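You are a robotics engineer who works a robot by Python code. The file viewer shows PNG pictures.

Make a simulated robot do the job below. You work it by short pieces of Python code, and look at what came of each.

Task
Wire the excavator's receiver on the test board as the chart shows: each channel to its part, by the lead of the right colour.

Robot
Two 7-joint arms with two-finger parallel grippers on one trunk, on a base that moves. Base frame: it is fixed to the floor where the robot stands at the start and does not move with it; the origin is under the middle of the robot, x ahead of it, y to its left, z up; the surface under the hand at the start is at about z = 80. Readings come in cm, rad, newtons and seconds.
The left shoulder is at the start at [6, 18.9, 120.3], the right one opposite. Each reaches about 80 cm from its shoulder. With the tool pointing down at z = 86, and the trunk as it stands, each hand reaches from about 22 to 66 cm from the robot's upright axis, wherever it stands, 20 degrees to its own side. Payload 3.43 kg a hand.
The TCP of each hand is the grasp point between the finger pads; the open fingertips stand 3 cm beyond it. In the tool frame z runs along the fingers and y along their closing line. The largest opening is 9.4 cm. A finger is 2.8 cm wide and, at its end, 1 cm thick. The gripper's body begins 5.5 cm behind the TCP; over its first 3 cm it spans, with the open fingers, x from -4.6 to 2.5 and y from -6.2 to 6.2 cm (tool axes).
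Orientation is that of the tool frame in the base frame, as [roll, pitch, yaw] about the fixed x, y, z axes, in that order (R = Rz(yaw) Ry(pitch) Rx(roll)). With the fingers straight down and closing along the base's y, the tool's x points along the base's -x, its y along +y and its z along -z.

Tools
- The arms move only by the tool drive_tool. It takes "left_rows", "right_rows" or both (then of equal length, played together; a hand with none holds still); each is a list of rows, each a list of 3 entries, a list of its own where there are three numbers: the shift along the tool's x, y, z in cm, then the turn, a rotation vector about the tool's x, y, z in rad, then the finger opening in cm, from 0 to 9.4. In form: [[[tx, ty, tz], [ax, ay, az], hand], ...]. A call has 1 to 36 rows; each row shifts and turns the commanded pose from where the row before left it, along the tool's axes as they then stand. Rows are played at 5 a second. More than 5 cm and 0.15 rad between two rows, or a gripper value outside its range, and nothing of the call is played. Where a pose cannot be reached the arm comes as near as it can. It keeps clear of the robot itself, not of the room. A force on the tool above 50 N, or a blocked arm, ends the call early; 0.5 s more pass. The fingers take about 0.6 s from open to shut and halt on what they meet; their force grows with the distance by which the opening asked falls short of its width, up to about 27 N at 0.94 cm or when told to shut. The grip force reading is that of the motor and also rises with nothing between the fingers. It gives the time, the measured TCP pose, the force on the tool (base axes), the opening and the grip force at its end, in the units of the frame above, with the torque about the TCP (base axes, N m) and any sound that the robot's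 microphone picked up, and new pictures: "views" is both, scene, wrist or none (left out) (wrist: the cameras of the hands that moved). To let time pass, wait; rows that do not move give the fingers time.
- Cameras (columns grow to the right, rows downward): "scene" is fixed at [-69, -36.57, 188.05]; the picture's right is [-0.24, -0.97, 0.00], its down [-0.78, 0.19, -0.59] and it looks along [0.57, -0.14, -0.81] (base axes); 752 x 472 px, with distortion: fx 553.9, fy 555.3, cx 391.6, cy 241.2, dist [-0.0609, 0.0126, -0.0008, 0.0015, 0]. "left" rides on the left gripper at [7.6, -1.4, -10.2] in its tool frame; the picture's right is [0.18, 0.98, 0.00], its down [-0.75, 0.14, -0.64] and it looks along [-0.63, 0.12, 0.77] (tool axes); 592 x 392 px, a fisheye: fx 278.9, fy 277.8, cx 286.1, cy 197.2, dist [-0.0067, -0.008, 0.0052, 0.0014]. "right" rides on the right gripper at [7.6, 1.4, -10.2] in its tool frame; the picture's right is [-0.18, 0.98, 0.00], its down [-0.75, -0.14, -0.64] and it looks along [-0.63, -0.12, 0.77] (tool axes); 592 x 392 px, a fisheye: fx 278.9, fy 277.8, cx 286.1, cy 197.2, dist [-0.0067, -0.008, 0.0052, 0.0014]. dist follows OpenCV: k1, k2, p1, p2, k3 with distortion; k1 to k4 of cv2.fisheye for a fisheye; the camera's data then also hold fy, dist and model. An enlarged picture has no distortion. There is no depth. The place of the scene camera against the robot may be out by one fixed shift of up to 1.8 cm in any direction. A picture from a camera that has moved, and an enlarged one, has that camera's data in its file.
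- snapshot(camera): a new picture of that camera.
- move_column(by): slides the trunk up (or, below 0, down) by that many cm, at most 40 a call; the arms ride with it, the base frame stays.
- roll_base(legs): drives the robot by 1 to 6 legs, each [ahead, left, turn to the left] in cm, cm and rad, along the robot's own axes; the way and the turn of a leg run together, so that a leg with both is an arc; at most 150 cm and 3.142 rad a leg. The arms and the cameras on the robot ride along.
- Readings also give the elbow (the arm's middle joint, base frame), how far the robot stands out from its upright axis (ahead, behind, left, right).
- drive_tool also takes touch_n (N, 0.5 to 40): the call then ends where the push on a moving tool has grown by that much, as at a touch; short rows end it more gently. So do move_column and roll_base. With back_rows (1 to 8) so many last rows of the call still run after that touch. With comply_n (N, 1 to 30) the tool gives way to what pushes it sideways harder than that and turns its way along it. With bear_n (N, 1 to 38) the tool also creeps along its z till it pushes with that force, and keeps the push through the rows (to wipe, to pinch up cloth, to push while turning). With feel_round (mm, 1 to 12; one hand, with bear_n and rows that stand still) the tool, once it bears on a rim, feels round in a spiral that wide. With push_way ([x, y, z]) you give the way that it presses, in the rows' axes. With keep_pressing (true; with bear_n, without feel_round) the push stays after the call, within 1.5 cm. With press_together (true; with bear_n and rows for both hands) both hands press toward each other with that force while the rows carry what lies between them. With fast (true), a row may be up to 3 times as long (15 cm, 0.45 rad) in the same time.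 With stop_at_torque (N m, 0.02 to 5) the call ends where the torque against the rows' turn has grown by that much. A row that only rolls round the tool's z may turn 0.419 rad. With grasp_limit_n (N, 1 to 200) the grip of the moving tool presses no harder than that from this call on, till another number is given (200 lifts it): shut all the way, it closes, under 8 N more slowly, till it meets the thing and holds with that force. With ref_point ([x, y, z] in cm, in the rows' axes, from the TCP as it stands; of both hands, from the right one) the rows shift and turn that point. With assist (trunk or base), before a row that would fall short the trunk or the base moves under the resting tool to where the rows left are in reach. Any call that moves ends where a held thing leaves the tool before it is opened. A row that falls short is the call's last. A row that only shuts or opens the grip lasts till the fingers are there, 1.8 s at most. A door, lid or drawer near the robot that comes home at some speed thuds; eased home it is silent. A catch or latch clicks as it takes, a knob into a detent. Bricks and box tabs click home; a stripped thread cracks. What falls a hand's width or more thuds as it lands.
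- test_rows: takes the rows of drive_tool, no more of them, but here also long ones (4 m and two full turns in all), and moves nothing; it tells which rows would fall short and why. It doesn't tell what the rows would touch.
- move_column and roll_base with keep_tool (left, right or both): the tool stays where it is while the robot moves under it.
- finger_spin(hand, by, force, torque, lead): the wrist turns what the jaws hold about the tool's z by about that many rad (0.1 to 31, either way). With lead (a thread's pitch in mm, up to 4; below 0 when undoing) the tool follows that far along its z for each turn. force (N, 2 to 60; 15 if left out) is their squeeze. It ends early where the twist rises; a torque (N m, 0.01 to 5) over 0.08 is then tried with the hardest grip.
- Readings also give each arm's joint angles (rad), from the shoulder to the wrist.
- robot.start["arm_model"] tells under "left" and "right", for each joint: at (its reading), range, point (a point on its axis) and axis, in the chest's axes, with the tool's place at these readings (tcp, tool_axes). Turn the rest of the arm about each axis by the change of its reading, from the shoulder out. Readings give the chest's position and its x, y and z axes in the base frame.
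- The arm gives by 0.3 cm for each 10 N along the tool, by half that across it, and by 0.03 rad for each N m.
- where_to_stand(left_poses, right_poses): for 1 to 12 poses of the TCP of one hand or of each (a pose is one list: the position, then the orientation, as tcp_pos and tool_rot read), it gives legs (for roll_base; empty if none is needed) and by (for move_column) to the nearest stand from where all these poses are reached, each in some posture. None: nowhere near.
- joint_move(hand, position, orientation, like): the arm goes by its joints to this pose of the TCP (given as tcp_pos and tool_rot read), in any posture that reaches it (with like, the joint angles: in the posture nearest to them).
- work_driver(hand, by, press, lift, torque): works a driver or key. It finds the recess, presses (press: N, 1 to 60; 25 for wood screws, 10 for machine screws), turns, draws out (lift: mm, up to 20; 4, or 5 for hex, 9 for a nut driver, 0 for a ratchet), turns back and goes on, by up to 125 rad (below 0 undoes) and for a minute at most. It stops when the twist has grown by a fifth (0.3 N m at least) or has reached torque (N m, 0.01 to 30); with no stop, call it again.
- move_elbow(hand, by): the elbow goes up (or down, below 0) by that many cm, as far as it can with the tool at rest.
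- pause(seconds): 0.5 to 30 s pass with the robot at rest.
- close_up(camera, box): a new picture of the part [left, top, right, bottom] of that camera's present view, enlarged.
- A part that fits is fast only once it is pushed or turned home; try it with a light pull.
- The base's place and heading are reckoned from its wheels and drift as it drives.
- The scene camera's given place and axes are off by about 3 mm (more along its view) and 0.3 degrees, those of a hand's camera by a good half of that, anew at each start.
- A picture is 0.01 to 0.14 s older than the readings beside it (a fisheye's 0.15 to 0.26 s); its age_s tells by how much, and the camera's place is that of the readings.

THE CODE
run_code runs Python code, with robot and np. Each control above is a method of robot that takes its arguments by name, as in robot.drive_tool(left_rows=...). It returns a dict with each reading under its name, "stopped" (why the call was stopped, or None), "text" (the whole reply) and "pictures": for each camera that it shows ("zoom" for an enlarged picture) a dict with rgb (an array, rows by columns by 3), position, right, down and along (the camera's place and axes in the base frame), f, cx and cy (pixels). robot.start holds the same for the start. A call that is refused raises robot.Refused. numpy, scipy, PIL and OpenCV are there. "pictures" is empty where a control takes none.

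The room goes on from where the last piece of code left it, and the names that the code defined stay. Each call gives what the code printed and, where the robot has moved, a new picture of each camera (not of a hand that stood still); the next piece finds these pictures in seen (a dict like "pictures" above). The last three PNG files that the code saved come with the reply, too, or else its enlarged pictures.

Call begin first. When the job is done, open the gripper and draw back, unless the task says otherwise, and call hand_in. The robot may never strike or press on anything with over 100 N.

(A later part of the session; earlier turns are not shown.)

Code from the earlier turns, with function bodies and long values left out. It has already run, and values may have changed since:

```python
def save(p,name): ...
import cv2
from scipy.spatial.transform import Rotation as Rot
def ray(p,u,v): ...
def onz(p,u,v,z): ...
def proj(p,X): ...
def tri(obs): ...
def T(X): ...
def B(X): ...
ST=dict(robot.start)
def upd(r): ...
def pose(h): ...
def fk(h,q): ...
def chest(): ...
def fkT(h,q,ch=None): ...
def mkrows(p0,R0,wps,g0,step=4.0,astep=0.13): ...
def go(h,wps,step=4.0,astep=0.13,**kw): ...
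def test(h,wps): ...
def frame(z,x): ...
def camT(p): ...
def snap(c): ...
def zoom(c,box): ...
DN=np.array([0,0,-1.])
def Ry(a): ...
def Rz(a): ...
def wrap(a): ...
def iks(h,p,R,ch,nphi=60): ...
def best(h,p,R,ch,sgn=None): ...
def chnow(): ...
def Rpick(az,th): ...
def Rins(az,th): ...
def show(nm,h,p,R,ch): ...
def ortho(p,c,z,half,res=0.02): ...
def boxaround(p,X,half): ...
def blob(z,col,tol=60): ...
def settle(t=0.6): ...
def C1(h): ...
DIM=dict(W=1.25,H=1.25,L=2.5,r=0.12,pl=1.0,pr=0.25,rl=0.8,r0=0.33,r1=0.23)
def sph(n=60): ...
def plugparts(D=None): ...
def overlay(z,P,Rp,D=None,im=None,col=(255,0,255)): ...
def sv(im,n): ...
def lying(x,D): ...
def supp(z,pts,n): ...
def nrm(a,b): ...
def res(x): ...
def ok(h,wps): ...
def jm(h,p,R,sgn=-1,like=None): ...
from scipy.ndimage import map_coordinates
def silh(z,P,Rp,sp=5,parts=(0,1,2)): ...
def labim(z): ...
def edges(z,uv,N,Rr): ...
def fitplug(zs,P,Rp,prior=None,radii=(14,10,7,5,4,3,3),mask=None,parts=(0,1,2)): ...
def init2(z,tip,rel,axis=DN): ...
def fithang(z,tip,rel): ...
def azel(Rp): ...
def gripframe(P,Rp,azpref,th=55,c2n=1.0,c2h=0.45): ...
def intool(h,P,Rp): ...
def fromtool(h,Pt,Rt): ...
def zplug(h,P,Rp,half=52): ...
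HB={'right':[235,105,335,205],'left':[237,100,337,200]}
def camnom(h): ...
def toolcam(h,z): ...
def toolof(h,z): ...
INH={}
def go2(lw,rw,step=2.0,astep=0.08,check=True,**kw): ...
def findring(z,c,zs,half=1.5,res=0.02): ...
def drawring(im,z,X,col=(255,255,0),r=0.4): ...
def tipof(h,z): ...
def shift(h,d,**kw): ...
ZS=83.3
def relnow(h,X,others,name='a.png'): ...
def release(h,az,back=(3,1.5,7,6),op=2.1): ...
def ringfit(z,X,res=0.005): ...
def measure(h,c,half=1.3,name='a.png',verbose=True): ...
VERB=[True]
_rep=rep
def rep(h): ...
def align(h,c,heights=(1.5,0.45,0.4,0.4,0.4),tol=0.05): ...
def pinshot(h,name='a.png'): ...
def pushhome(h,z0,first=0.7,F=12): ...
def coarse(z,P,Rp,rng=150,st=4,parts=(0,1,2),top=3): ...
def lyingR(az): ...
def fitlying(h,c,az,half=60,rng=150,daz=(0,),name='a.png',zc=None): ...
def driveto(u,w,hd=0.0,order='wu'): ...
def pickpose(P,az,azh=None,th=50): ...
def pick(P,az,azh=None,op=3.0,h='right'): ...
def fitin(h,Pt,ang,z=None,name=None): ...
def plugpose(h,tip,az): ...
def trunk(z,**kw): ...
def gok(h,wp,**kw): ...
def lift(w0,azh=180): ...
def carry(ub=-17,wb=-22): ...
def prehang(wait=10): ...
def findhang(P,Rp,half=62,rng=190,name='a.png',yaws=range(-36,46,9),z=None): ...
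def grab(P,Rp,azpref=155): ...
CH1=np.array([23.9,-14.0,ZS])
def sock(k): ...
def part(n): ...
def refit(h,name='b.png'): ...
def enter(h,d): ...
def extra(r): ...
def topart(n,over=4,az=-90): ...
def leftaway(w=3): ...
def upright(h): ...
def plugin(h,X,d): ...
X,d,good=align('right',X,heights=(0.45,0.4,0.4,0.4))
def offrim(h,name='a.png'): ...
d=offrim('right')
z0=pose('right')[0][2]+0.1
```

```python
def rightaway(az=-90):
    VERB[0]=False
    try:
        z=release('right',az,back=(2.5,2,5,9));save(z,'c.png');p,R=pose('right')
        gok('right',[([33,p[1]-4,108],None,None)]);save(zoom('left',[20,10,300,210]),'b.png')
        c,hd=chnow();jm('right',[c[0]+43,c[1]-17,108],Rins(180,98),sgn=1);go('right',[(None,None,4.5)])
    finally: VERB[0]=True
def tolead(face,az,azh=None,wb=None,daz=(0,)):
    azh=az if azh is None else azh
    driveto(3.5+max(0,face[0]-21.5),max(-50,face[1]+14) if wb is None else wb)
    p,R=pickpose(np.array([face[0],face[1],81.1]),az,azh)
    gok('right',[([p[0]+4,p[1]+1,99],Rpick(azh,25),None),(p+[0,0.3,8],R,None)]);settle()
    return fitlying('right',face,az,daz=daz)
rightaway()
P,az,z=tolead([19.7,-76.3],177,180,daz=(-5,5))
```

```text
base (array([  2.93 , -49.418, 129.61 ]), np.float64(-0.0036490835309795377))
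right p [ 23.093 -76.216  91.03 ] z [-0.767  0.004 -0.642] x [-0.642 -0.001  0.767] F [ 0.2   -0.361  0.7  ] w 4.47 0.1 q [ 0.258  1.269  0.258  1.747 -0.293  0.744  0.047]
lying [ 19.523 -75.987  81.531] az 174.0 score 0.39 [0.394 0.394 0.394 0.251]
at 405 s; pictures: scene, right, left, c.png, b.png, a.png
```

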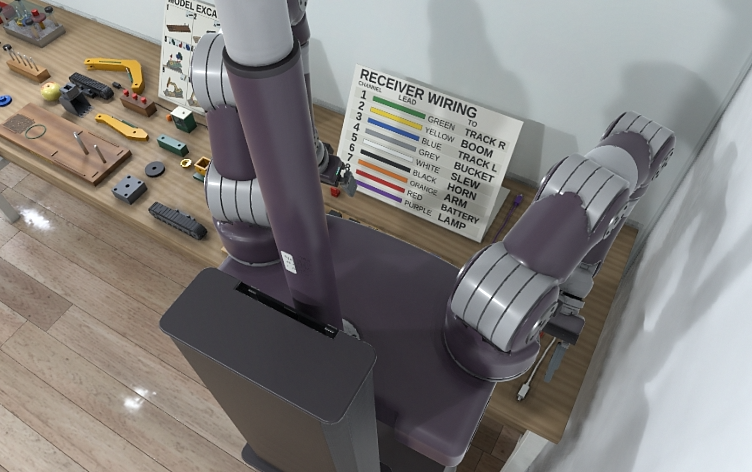

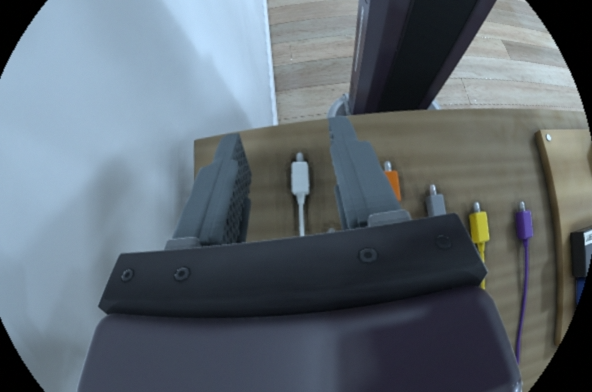

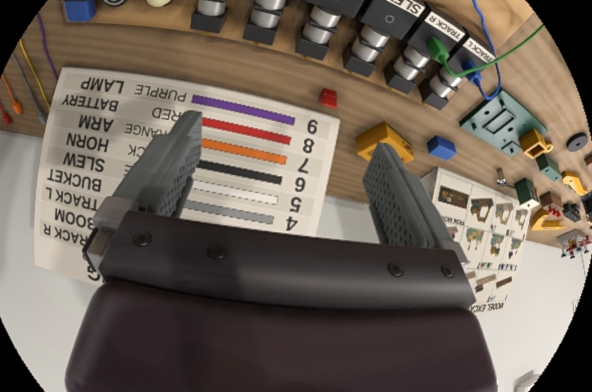

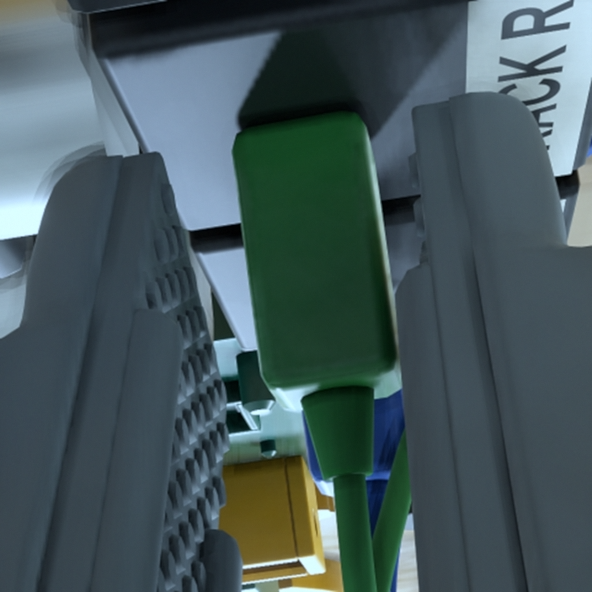

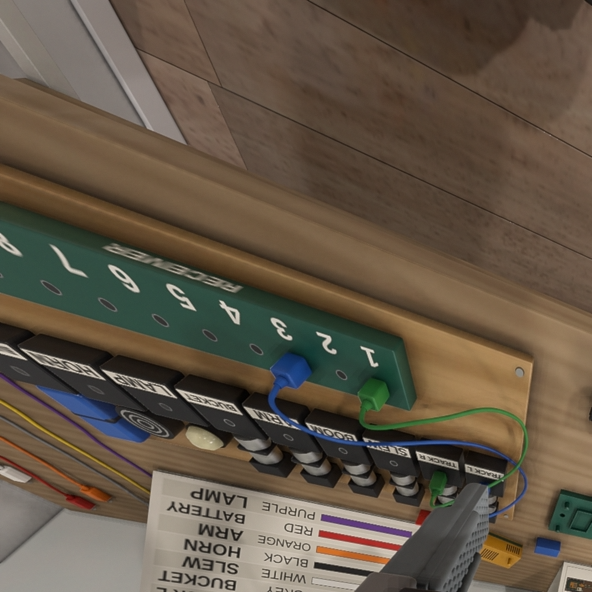

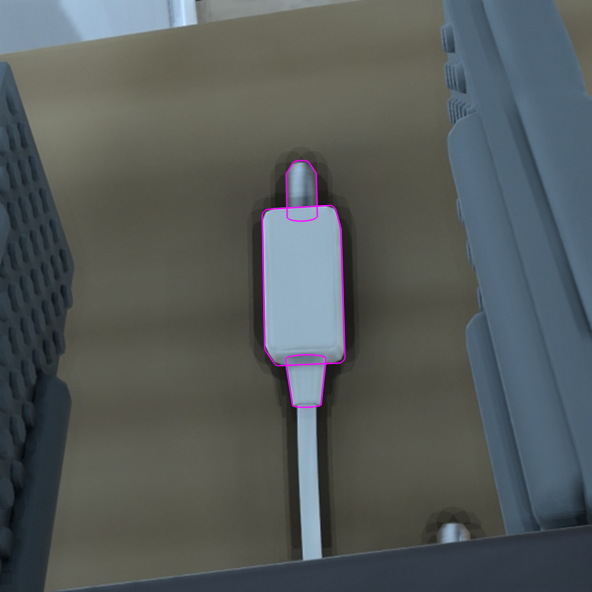

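```python
def linim(z):
    if 'lin' not in z:
        g=cv2.GaussianBlur(z['rgb'].astype(np.float32),(0,0),0.8)/70;m=g.mean(2,keepdims=True);z['lin']=np.concatenate([m,(g-m)*1.5],2)
    return z['lin']
def edges(z,uv,N,Rr):
    s=np.arange(-Rr-2,Rr+2.01,0.5);pts=uv[:,None,:]+s[None,:,None]*N[:,None,:];Tn=np.c_[-N[:,1],N[:,0]]
    def grad(g):
        pr=sum(np.stack([map_coordinates(g[...,c],[pts[...,1]+o*Tn[:,1,None],pts[...,0]+o*Tn[:,0,None]],order=1,mode='nearest') for c in range(4)],-1) for o in(-1.5,0,1.5))/3
        return np.linalg.norm(pr[:,6:]-pr[:,:-6],axis=2)
    d=grad(labim(z));s=s[3:-3];dl=grad(linim(z)) if Rr<=4 else d
    sc=dl*np.exp(-0.5*(s/(Rr*0.9))**2);j=sc.argmax(1)
    return s[j],d[np.arange(len(j)),j],d[:,len(s)//2]
if pick(P,az,177): lift(-78,180);settle(1)
```

```text
lying [ 19.51  -75.892  81.196] az 173.7 score 0.39 [0.385 0.385]
correction [-0.18  -0.011 -1.287]
   >> stopped in row 8 (right hand): the force on the tool changed by as much as was asked; the  | 
touch at 79.93964438806566
right in hand [0.795 0.169 4.053] angle 50.5 ay 0.025 score 0.32  finger corner 0.43 over the face
right p [ 23.84  -76.504  88.07 ] z [-0.765  0.038 -0.643] x [-0.643  0.031  0.766] F [-0.487  0.229  0.2  ] w 1.16 27.0 q [ 0.281  1.367  0.257  1.62  -0.258  0.775  0.031]
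right p [ 32.173 -77.962  97.82 ] z [-0.42  -0.008 -0.907] x [-0.907  0.001  0.421] F [ 0.01   0.283 -0.2  ] w 1.16 27.0 q [ 0.284  0.874  0.26   1.943 -0.267  0.496 -0.026]
right p [ 42.025 -78.087 126.11 ] z [ 0.167  0.002 -0.986] x [-0.986  0.002 -0.167] F [ 0.37  -1.569 -0.3  ] w 1.16 26.4 q [ 0.316  0.333  0.11   2.19   0.164  0.353 -0.468]
at 426 s; pictures: scene, right, left, a.png, b.png
```

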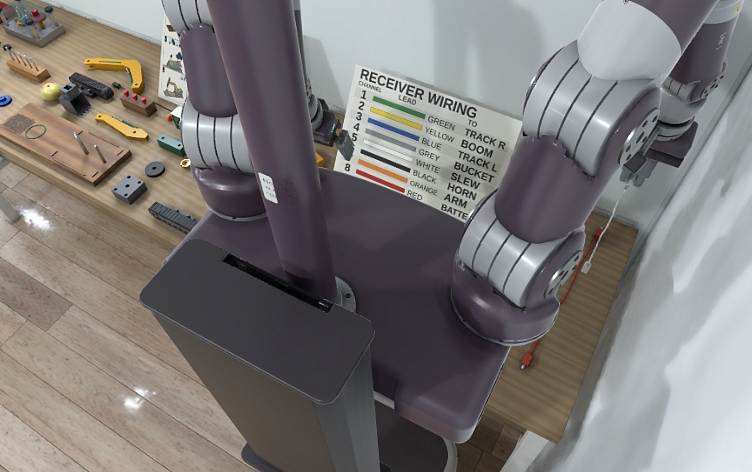

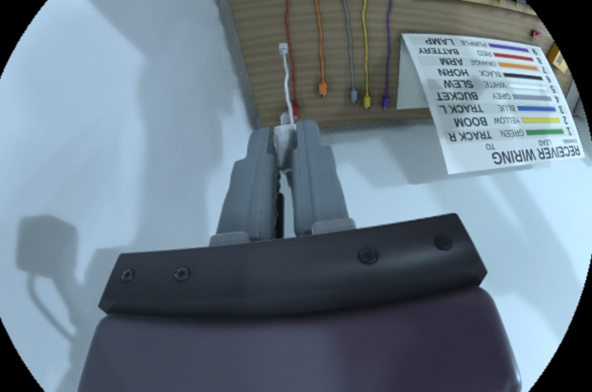

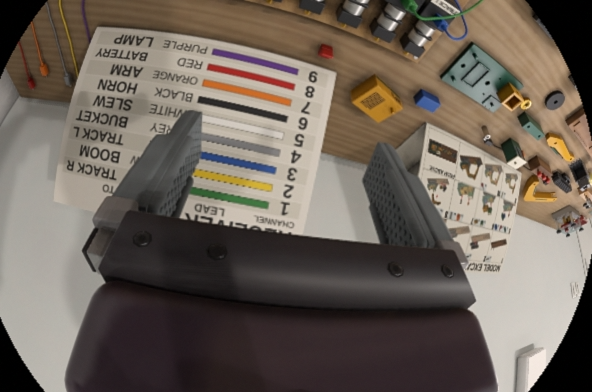

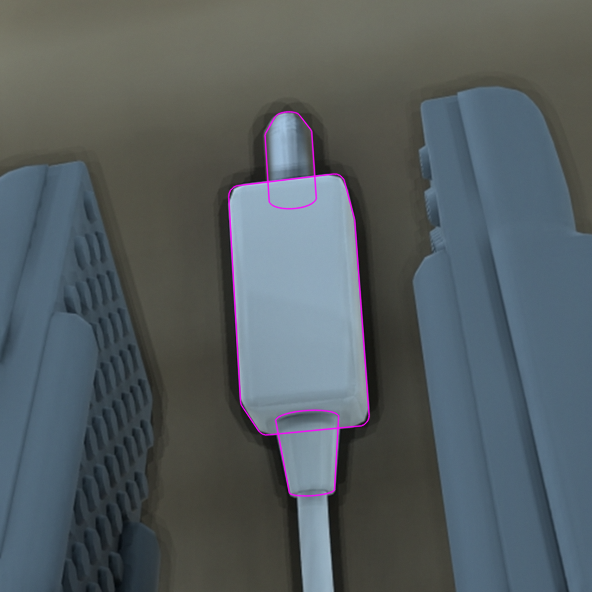

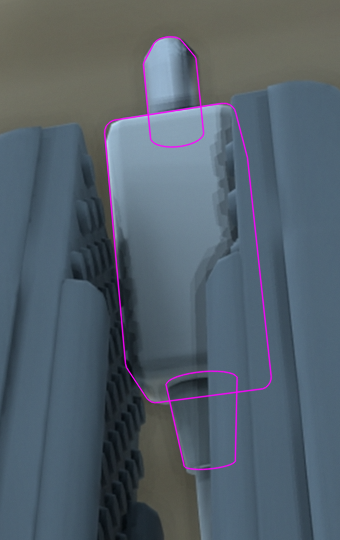

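```python
VERB[0]=False
carry();P,Rp=prehang();print(P);P,Rp,z=findhang(P,Rp)
VERB[0]=True
```

```text
base (array([-16.832, -21.877, 140.38 ]), np.float64(-0.009590167336403102))
[ 34.119 -33.299  95.51 ]
hang [ 33.202 -34.054  96.876] axis [ 0.06  -0.03  -0.998] face az 144.7 score 0.18 [0.183 0.164 0.158 0.181 0.18  0.18  0.176 0.184 0.18  0.18  0.172 0.178 0.181]
at 455 s; pictures: scene, right, left, a.png
```

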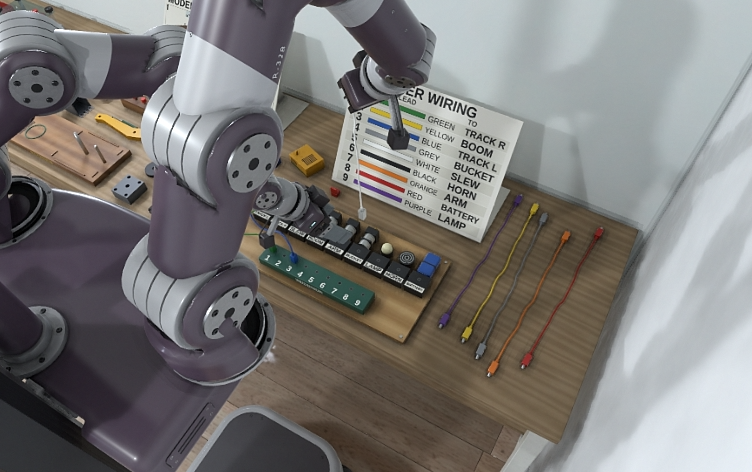

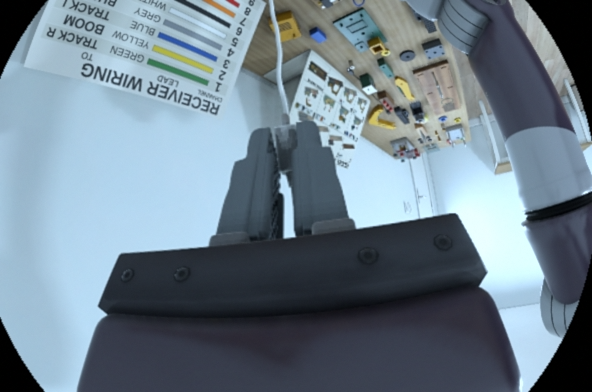

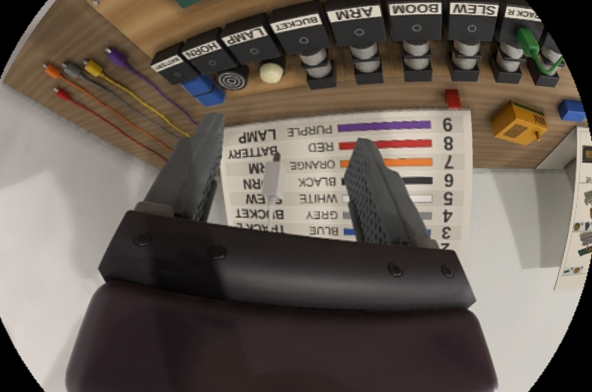

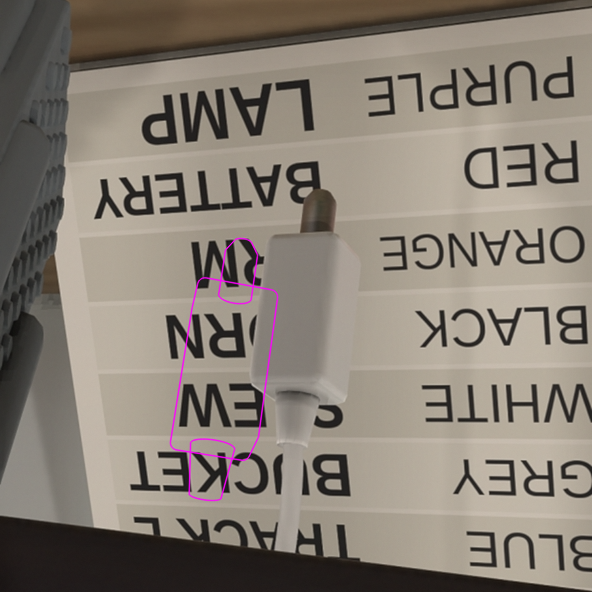

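```python
P,a=init2(z,(319,189),(292,443));print(P,a)
shift('left',[0,0,7]);settle(1)
P,Rp,z=findhang(P,frame(DN,[-0.96,0.26,0]),half=52,rng=80)
```

```text
[ 33.578 -32.959  95.884] [-0.009 -0.016 -1.   ]
left p [ 27.679 -28.964 106.57 ] z [ 0.482 -0.308 -0.82 ] x [-0.694  0.437 -0.572] F [-0.838  0.312  0.2  ] w 7.0 0.1 q [-0.585  0.731  0.789  1.459  0.038 -0.449 -0.007]
hang [ 33.745 -33.051  95.822] axis [-0.021 -0.001 -1.   ] face az 175.6 score 0.20 [0.201 0.146 0.154 0.203 0.201 0.201 0.201 0.202 0.201 0.139 0.146 0.195 0.203]
at 457 s; pictures: scene, left, a.png
```

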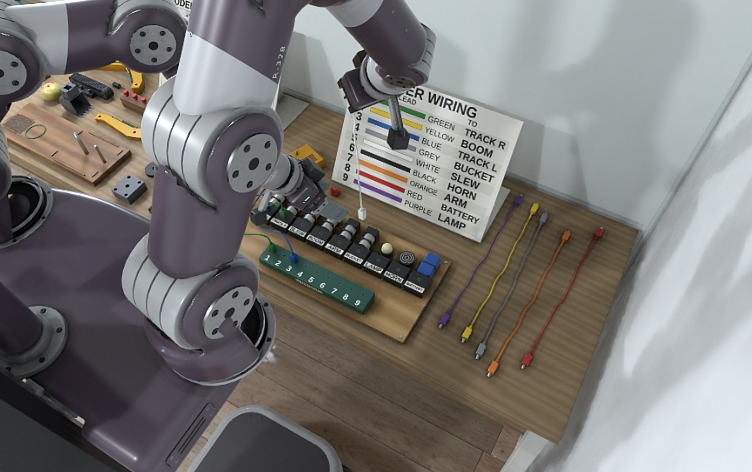

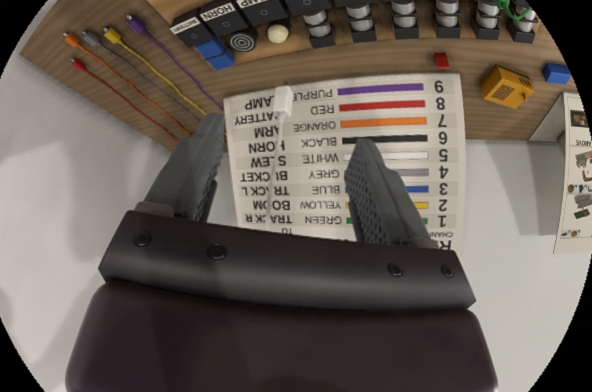

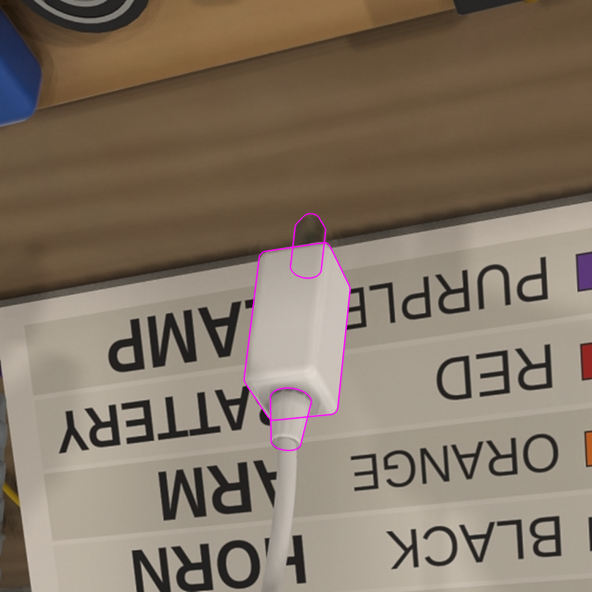

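```python
def grab(P,Rp,azpref=155,trust=True):
    VERB[0]=False
    try:
        pg,Rg,n=gripframe(P,Rp,azpref,c2h=0.45)
        gok('left',[(pg+n*5,Rg,5.0),(pg,Rg,5.0)],step=1.5);settle(1)
        z=zplug('left',P,Rp);pr=lambda P,R:R[:2,2]/0.02
        out=[fitplug(z,P0,Rp@Rz(a),prior=pr) for P0 in (P,coarse(z,P,Rp,32,top=1)[0][0]) for a in(-0.1,0,0.1)]
        P2,Rp2,sc,_=max(out,key=lambda o:o[2]);sv(overlay(z,P2,Rp2)[40:560,130:470],'a.png')
        d=gripframe(P2,Rp2,azpref,c2h=0.45)[0]-toolof('left',z)[0];print('between fingers',azel(Rp2),'score %.2f'%sc,'correction',d)
        if trust:
            if np.linalg.norm(d)>0.8: return False
            if np.linalg.norm(d)>0.25: shift('left',d*0.7);settle(0.5)
        go('left',[(None,None,1.9),(None,None,None),(None,None,0.0)]);settle(0.5)
        _rep('left')
        if not 1.1<ST['left_gripper_width']<1.3: return False
        fitin('left',[0.95,0.09,3.9],55,name='b.png');return True
    finally: VERB[0]=True
def toch(k,pn):
    VERB[0]=False
    try:
        trunk(129.5,keep_tool='left');s=sock(k);c=part(pn);wr=(s[1]+c[1])/2
        if not go2([plugpose('left',[s[0]-4,s[1],ZS+11],180)],[plugpose('right',[33,wr,113],-120)]): raise RuntimeError('go2')
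        if not go2([plugpose('left',s+[-3.5,0,2.0],180)],[plugpose('right',[34,wr+1,104],-100)]): raise RuntimeError('go2')
        settle(1);refit('left','c.png');upright('left')
    finally: VERB[0]=True
if grab(P,Rp,trust=False): toch(5,'SLEW')
```

```text
between fingers axis [-0.009 -0.009 -1.   ] face az 178.3 score 0.27 correction [ 0.131 -0.084  0.029]
left p [ 32.096 -32.953  99.58 ] z [ 0.557 -0.041 -0.829] x [-0.827  0.058 -0.559] F [0.005 0.141 0.6  ] w 1.2 27.1 q [-0.731  1.241  0.382  1.204  1.127 -0.393 -0.515]
left in hand [0.641 0.089 4.092] angle 55.4 ay -0.010 score 0.32  finger corner 0.47 over the face
left in hand [0.636 0.086 4.083] angle 56.8 ay -0.008 score 0.32  finger corner 0.49 over the face
at 471 s; pictures: scene, right, left, a.png, b.png, c.png
```

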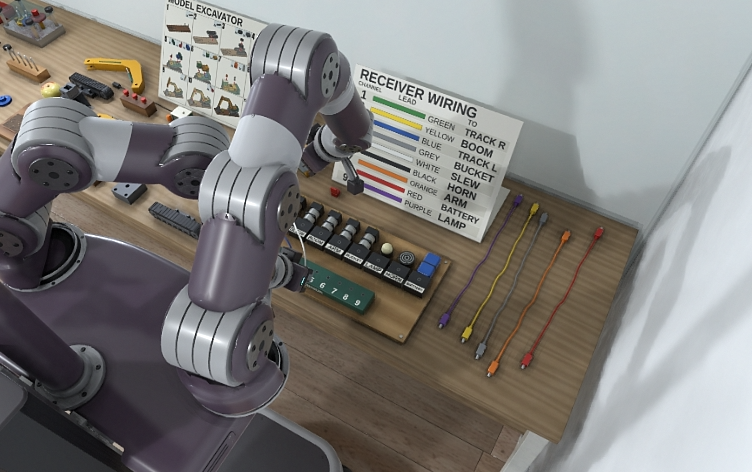

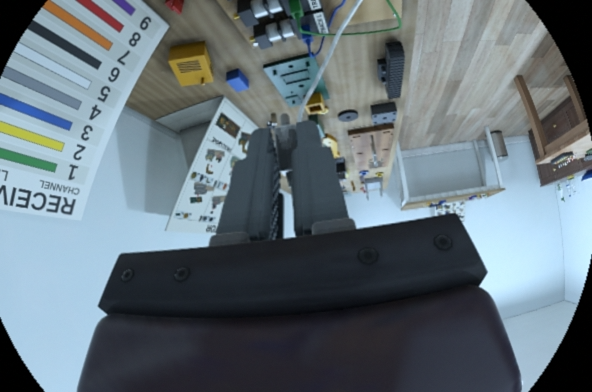

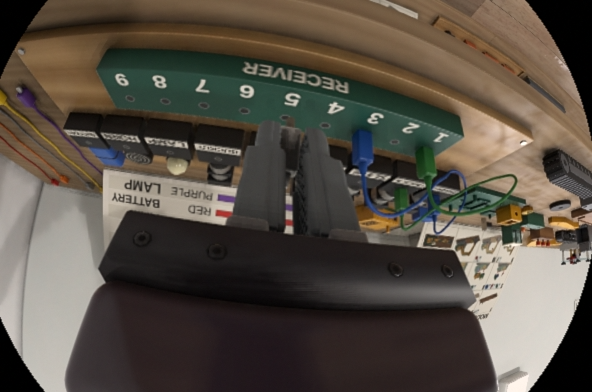

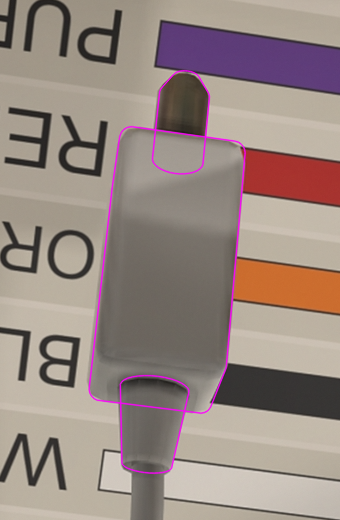

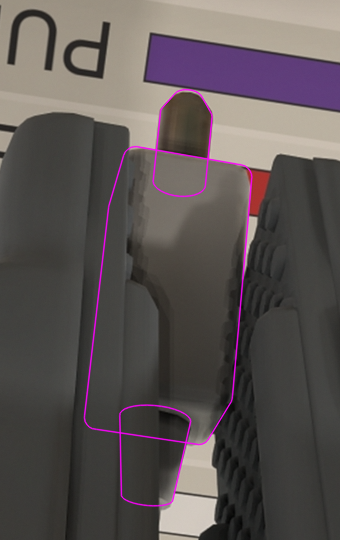

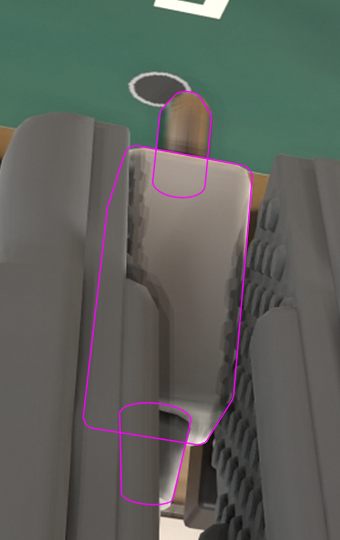

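```python
def plugin(h,X,d):
    VERB[0]=False
    try:
        z0,dep=enter(h,d)
        for i in range(3):
            if dep>0.33: break
            d=offrim(h);f=T(ST[h+'_force'])
            if np.hypot(*d[:2])>0.45: return False
            if np.hypot(*d[:2])>0.2 and dep<0.15:
                shift(h,[0,0,0.2]);shift(h,[d[0],d[1],0]);lat=np.zeros(2);dn=0.9
            else: lat=(d[:2] if dep<0.1 else 0)+np.clip(f[:2]*0.025,-0.08,0.08)*(np.hypot(*f[:2])>1.3);dn=0.7
            shift(h,[lat[0],lat[1],0]);shift(h,[0,0,-dn],step=0.1,touch_n=5.5);settle(0.5)
            dep=z0-pose(h)[0][2];print('depth %.2f'%dep,T(ST[h+'_force']))
        if dep<=0.33: pinshot(h,'b.png');return False
        pushhome(h,z0,1.15-dep);pinshot(h,'b.png');return z0-pose(h)[0][2]>0.8
    finally: VERB[0]=True
def insL(k):
    shift('left',[2.5,0,0],step=0.8,touch_n=4);settle(0.5)
    X,d,good=align('left',sock(k),heights=(1.2,0.45,0.4,0.4,0.4))
    if not good: return False
    import shutil;shutil.copy('a.png','c.png')
    CH1[:2]+=(X-sock(k))[:2];return plugin('left',X,d)
print(insL(5))
```

```text
left p [ 21.626 -26.432  90.05 ] z [ 0.545  0.009 -0.839] x [-0.839  0.002 -0.545] F [ 0.068 -0.073  0.1  ] w 1.2 26.8 q [-0.826  0.911  0.764  1.473  0.845 -0.581 -0.005]
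  socket [ 24.078 -26.209  83.209] s 0.50 k 1.008 e 0.003 axis [-0.002 -0.    -1.   ] d [ 0.858  0.062 -2.118] 
  socket [ 24.047 -26.324  83.363] s 0.48 k 0.985 e 0.003 axis [-0.003 -0.    -1.   ] d [-0.016 -0.035 -1.185] 
  socket [ 24.081 -26.248  83.257] s 0.49 k 1.011 e 0.003 axis [-0.002 -0.    -1.   ] d [ 0.119 -0.001 -0.518] 
  socket [ 24.074 -26.246  83.177] s 0.48 k 1.008 e 0.003 axis [-0.003 -0.001 -1.   ] d [-0.017  0.021 -0.45 ] 
   >> stopped in row 9 (left hand): the force on the tool changed by as much as was asked; the c | 
depth 0.13 [-3.359 -2.996  0.1  ]
  rim offset [0.18 0.06] [0.199 0.052] s 0.29 r 0.366 e 0.001
   >> stopped in row 6 (left hand): the force on the tool changed by as much as was asked; the c | 
depth 0.30 [-0.794  1.584  0.2  ]
  rim offset [0.52 0.1 ] [0.563 0.107] s 0.21 r 0.376 e 0.001
False
at 482 s; pictures: scene, left, c.png, a.png
```

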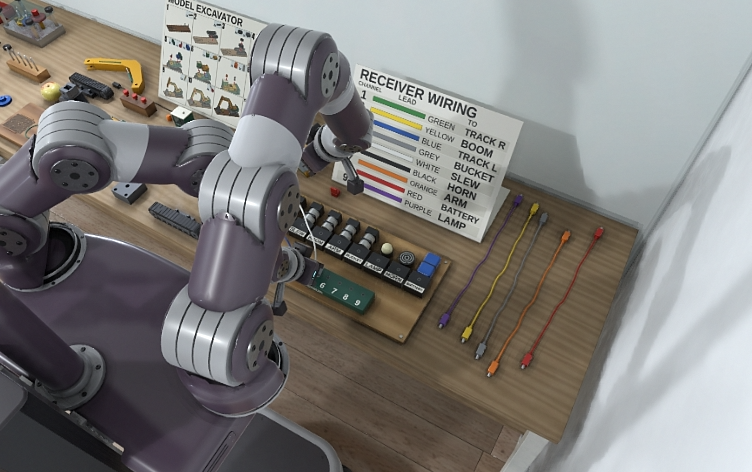

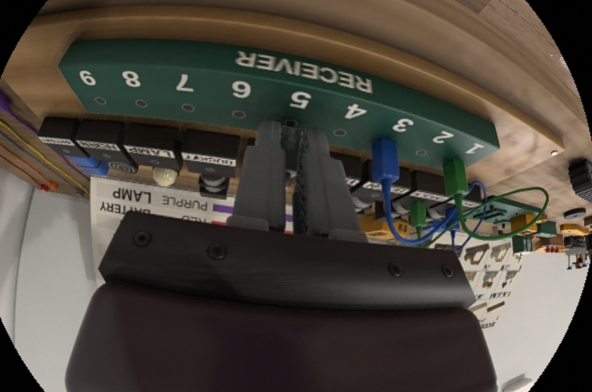

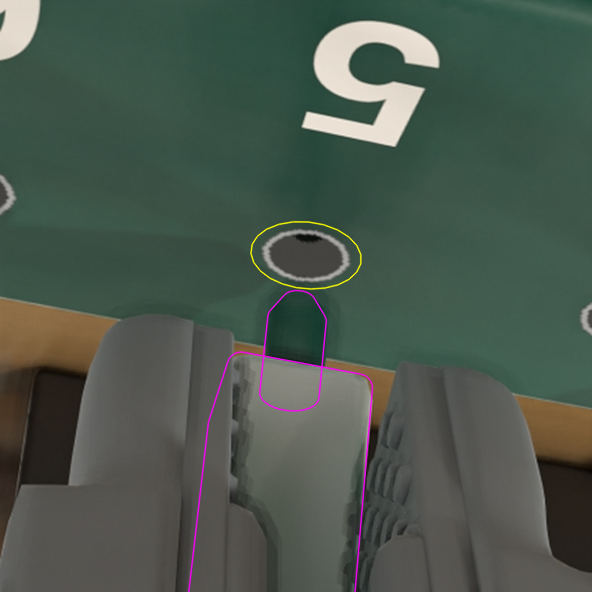

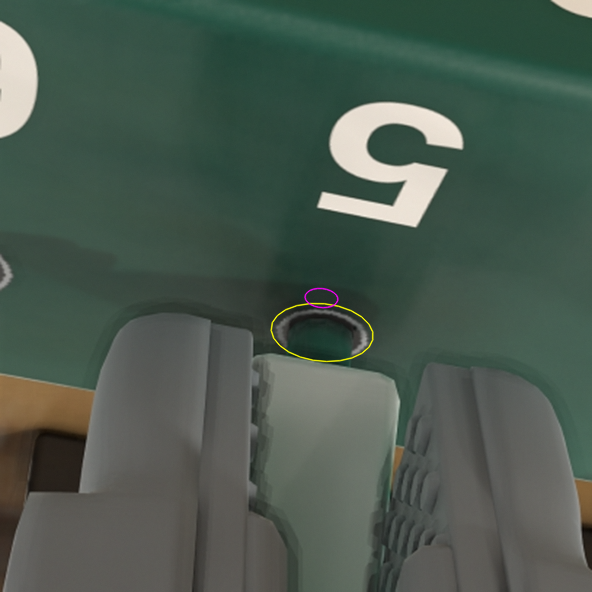

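```python
def plugin(h,X,d):
    VERB[0]=False
    try:
        z0,dep=enter(h,d);inside=dep>0.36
        for i in range(4):
            if inside: break
            d=offrim(h);f=T(ST[h+'_force']);R=pose(h)[1];fw=R[:,2]*[1,1,0];fw/=np.linalg.norm(fw);al=d@fw;sd=np.linalg.norm(d-fw*al)
            if dep>0.2 and al>0.3 and sd<0.1: inside=True;break
            if np.hypot(*d[:2])>0.5: return False
            if np.hypot(*f[:2])>1.8: lat=np.clip(f[:2]*0.02,-0.08,0.08);dn=0.7
            elif np.hypot(*d[:2])>0.2 and dep<0.1: shift(h,[0,0,0.2]);lat=d[:2];dn=0.9
            else: lat=d[:2]*(dep<0.1);dn=0.7
            shift(h,[lat[0],lat[1],0]);shift(h,[0,0,-dn],step=0.1,touch_n=5.5);settle(0.5)
            dep=z0-pose(h)[0][2];print('depth %.2f'%dep,T(ST[h+'_force']));inside=dep>0.36
        if not inside: pinshot(h,'b.png');return False
        pushhome(h,z0,1.15-dep);pinshot(h,'b.png');return z0-pose(h)[0][2]>0.8
    finally: VERB[0]=True
z0=pose('left')[0][2]+0.3
pushhome('left',z0,0.85)
if z0-pose('left')[0][2]>0.85:
    leftaway();topart('SLEW');upright('right')
    X,d,good=align('right',part('SLEW')+[0.2,-0.7,0.15]);print(good)
```

```text
>>  | heard: snap
  depth 0.92 F [-2.455  2.633  9.2  ]
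  depth 0.93 F [-2.085  1.063 10.6  ]
  depth 0.95 F [-3.059  3.574 18.3  ]
right p [ 33.647 -18.34   91.34 ] z [ 0.035  0.631 -0.775] x [-0.002 -0.775 -0.632] F [-0.429 -0.127 -0.2  ] w 1.15 27.5 q [-0.225  1.396  0.038  1.333 -1.77  -0.674  0.555]
right in hand [0.844 0.144 3.943] angle 49.6 ay 0.006 score 0.32  finger corner 0.36 over the face
right p [ 33.748 -18.697  91.34 ] z [ 0.02   0.653 -0.757] x [-0.013 -0.757 -0.653] F [-0.307 -0.697  0.3  ] w 1.15 27.6 q [-0.208  1.414  0.031  1.314 -1.791 -0.71   0.576]
  socket [ 33.744 -16.581  83.509] s 0.40 k 0.995 e 0.003 axis [-0.     0.009 -1.   ] d [ 0.109  0.124 -3.456] 
  socket [ 33.745 -16.638  83.471] s 0.34 k 1.004 e 0.003 axis [ 0.001  0.008 -1.   ] d [ 0.071  0.096 -1.52 ] 
  socket [ 33.755 -16.598  83.427] s 0.32 k 1.006 e 0.005 axis [ 0.     0.008 -1.   ] d [ 0.006 -0.06  -0.473] 
  socket [ 33.926 -16.69   83.473] s 0.31 k 0.994 e 0.005 axis [ 0.001  0.006 -1.   ] d [-0.005  0.019 -0.351] 
True
at 509 s; pictures: scene, right, left, b.png, c.png, a.png
```

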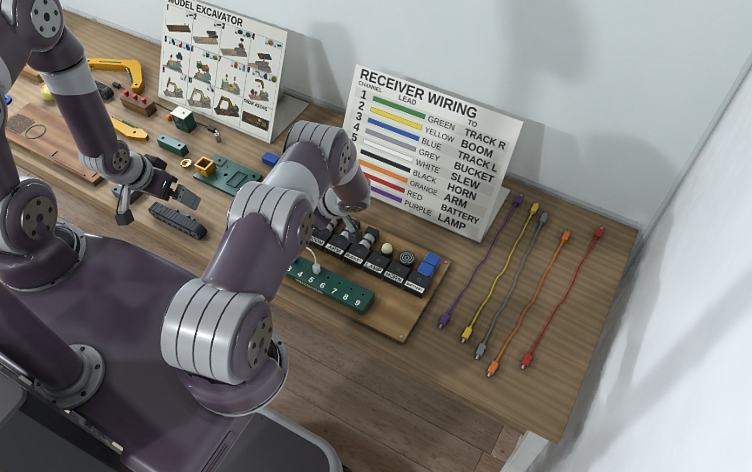

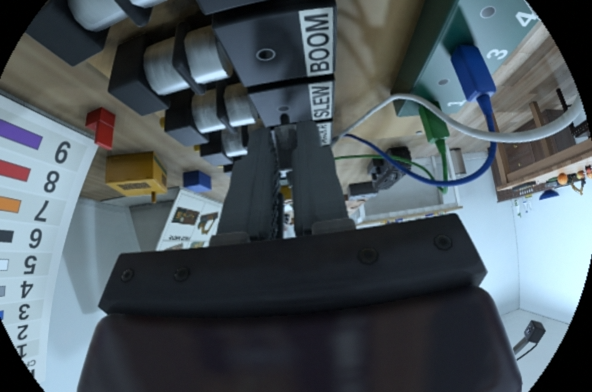

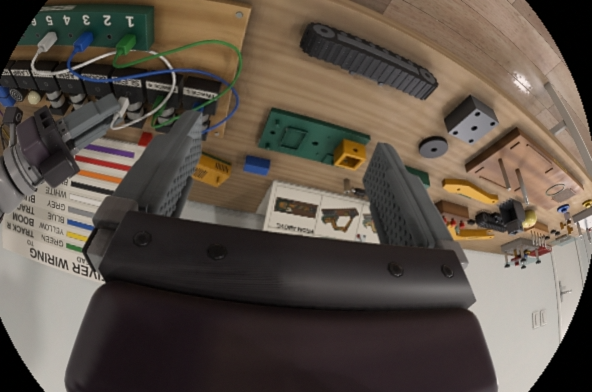

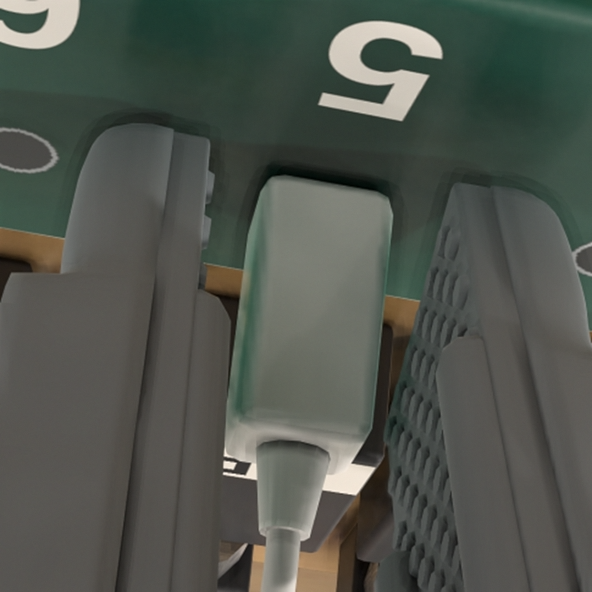

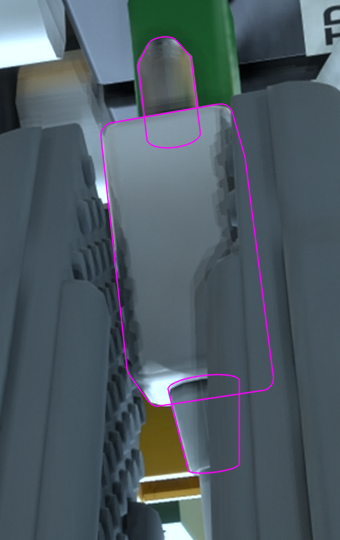

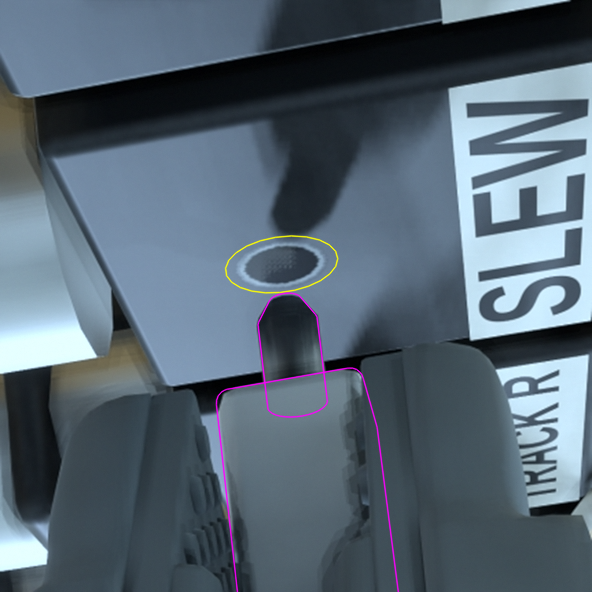

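```python
done=plugin('right',X,d);print(done)
if done:
    rightaway()
    P,az,z=tolead([25.9,-60.8],180,180,daz=(-5,5))
```

```text
>> stopped in row 5 (right hand): the force on the tool changed by as much as was asked; the  | 
depth -0.09 [-2.008 -0.779 -0.1  ]
  rim offset [-0.02  0.04] [0.007 0.047] s 0.37 r 0.361 e 0.004
   >> stopped in row 8 (right hand): the force on the tool changed by as much as was asked; the  | 
depth 0.34 [ 0.273 -0.293 -1.   ]
  rim offset [0.14 0.22] [0.33  0.104] s 0.17 r 0.453 e 0.033
   >> stopped in row 4 (right hand): the force on the tool changed by as much as was asked; the  | 
depth 0.36 [-0.702  0.166  0.5  ]
  rim offset [0.16 0.26] [0.329 0.146] s 0.18 r 0.477 e 0.024
   >> stopped in row 4 (right hand): the force on the tool changed by as much as was asked; the  | 
depth 0.37 [-0.15   1.774 -0.2  ]
   >>  | heard: snap
  depth 0.81 F [-1.137 -2.154  6.3  ]
  depth 0.85 F [-1.805 -3.05   9.1  ]
  depth 0.88 F [-3.057 -2.44  14.   ]
True
base (array([  7.424, -46.539, 129.54 ]), np.float64(-0.01362116593689195))
right p [ 29.291 -60.605  91.12 ] z [-0.762 -0.001 -0.648] x [-0.648 -0.003  0.762] F [-0.063  0.214  0.3  ] w 4.47 0.0 q [-0.166  1.251  0.286  1.679  0.159  0.792 -0.017]
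lying [ 25.465 -61.228  81.228] az 177.6 score 0.39 [0.392 0.388 0.392 0.224]
at 541 s; pictures: scene, right, left, c.png, b.png, a.png
```

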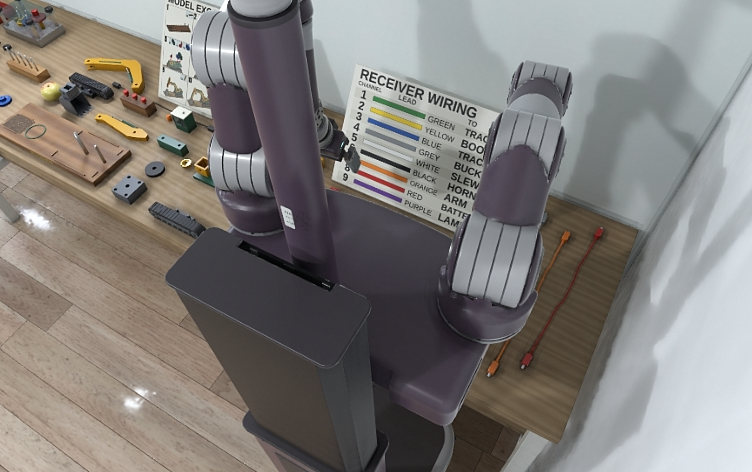

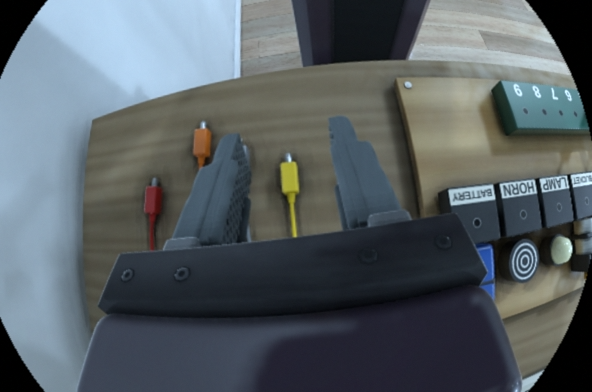

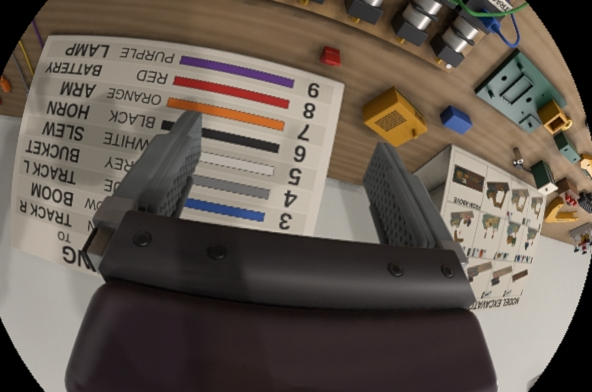

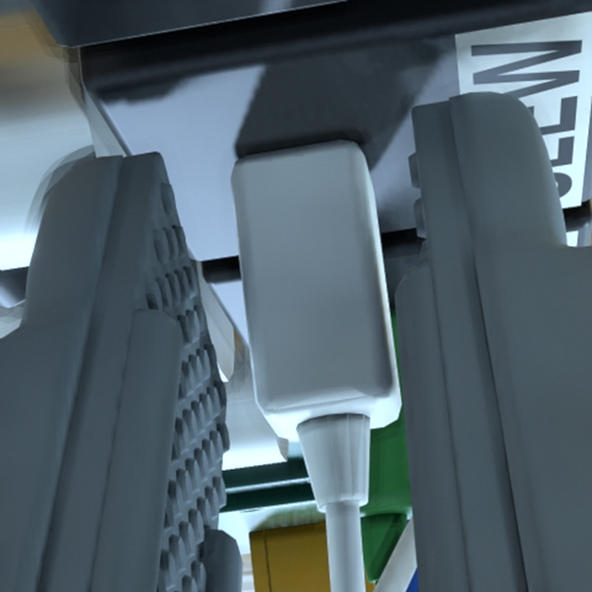

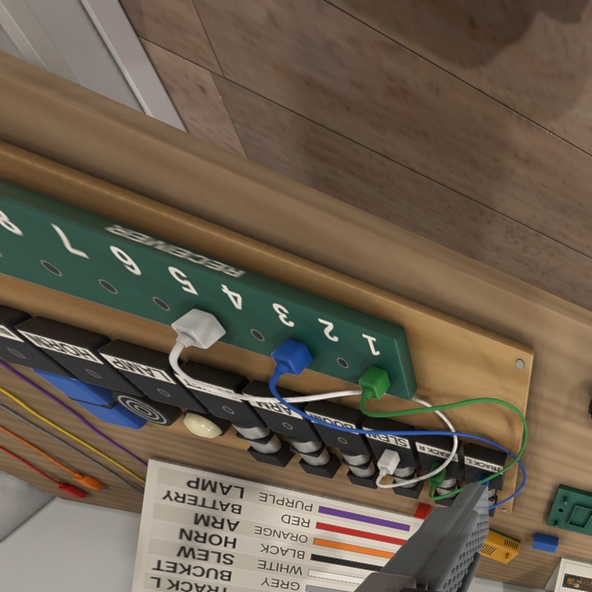

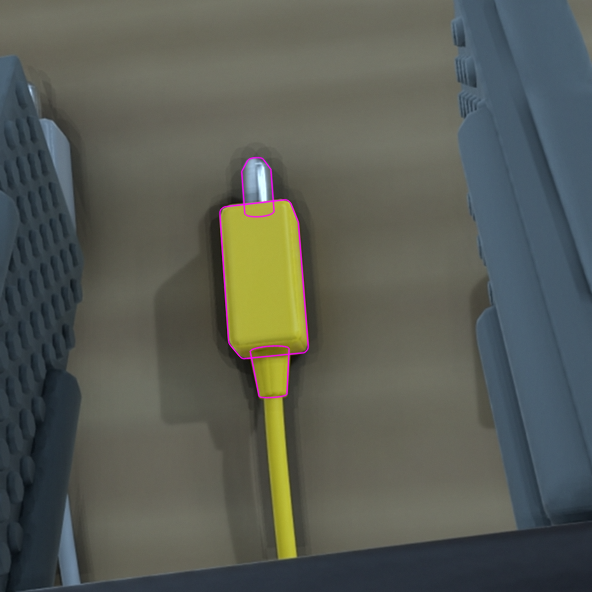

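```python
def lift(w0,azh=180):
    u=chnow()[0][0]-3
    gok('right',[([32+u,w0,98],Rpick(azh,25),None)],step=1.5,astep=0.08)
    trunk(140.5)
    gok('right',[([39+u,w0,115],Rins(180,92),None),([42+u,w0,126],Rins(180,80),None)],step=1.0,astep=0.06)
def carry(ub=-17,wb=-22):
    c,hd=chnow()
    gok('right',[([c[0]+39,c[1]-19,131],Rins(180,80),None)],step=1.0,astep=0.06)
    driveto(ub,wb,order='uw');c,hd=chnow();ws=c[1]-19
    gok('right',[([c[0]+42,ws,131],Rins(180,78),None),([c[0]+50,ws,131],Rins(180,50),None),plugpose('right',[32,ws+6,127],-122)+(None,)],step=1.2,astep=0.06)
def prehang(wait=10):
    tip,ax=tipof('right',snap('right'));P=tip+[1.9,2.1,-31.2];Rp=frame(DN,[np.cos(np.radians(160)),np.sin(np.radians(160)),0])
    pg,Rg,n=gripframe(P,Rp,160)
    gok('left',[(pg+n*14+[0,0,5],Rg,7.0),(pg+n*5.5+[0,0,3],Rg,7.0)]);settle(wait)
    return P,Rp
def fetch(P,az,azh=None,ub=-17,wb=-22,op=3.0):
    if not pick(P,az,azh,op=op): return None,None
    import shutil;shutil.copy('b.png','c.png')
    VERB[0]=False
    try:
        lift(P[1]-0.5);carry(ub,wb);P,Rp=prehang();print(P);P,Rp,z=findhang(P,Rp,half=55,rng=120)
    finally: VERB[0]=True
    return P,Rp
P,Rp=fetch(P,az)
```

```text
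lying [ 25.519 -61.2    81.225] az 177.3 score 0.37 [0.371 0.363]
correction [ 0.063  0.029 -1.379]
   >> stopped in row 8 (right hand): the force on the tool changed by as much as was asked; the  | 
touch at 79.99809585456644
right in hand [0.714 0.104 4.037] angle 50.1 ay -0.017 score 0.32  finger corner 0.35 over the face
right p [ 29.872 -61.608  88.27 ] z [-0.769  0.032 -0.638] x [-0.637  0.029  0.77 ] F [-0.166 -0.702 -0.5  ] w 1.21 27.0 q [-0.112  1.353  0.288  1.562  0.148  0.817 -0.01 ]
base (array([-16.681, -22.405, 140.23 ]), np.float64(-0.018924918950024294))
[ 33.97  -33.288  95.941]
hang [ 34.325 -32.639  95.697] axis [ 0.01  -0.004 -1.   ] face az 140.8 score 0.39 [0.392 0.182 0.163 0.342 0.339 0.338 0.338 0.392 0.392 0.392 0.392 0.392 0.392]
at 591 s; pictures: scene, right, left, b.png, c.png, a.png
```

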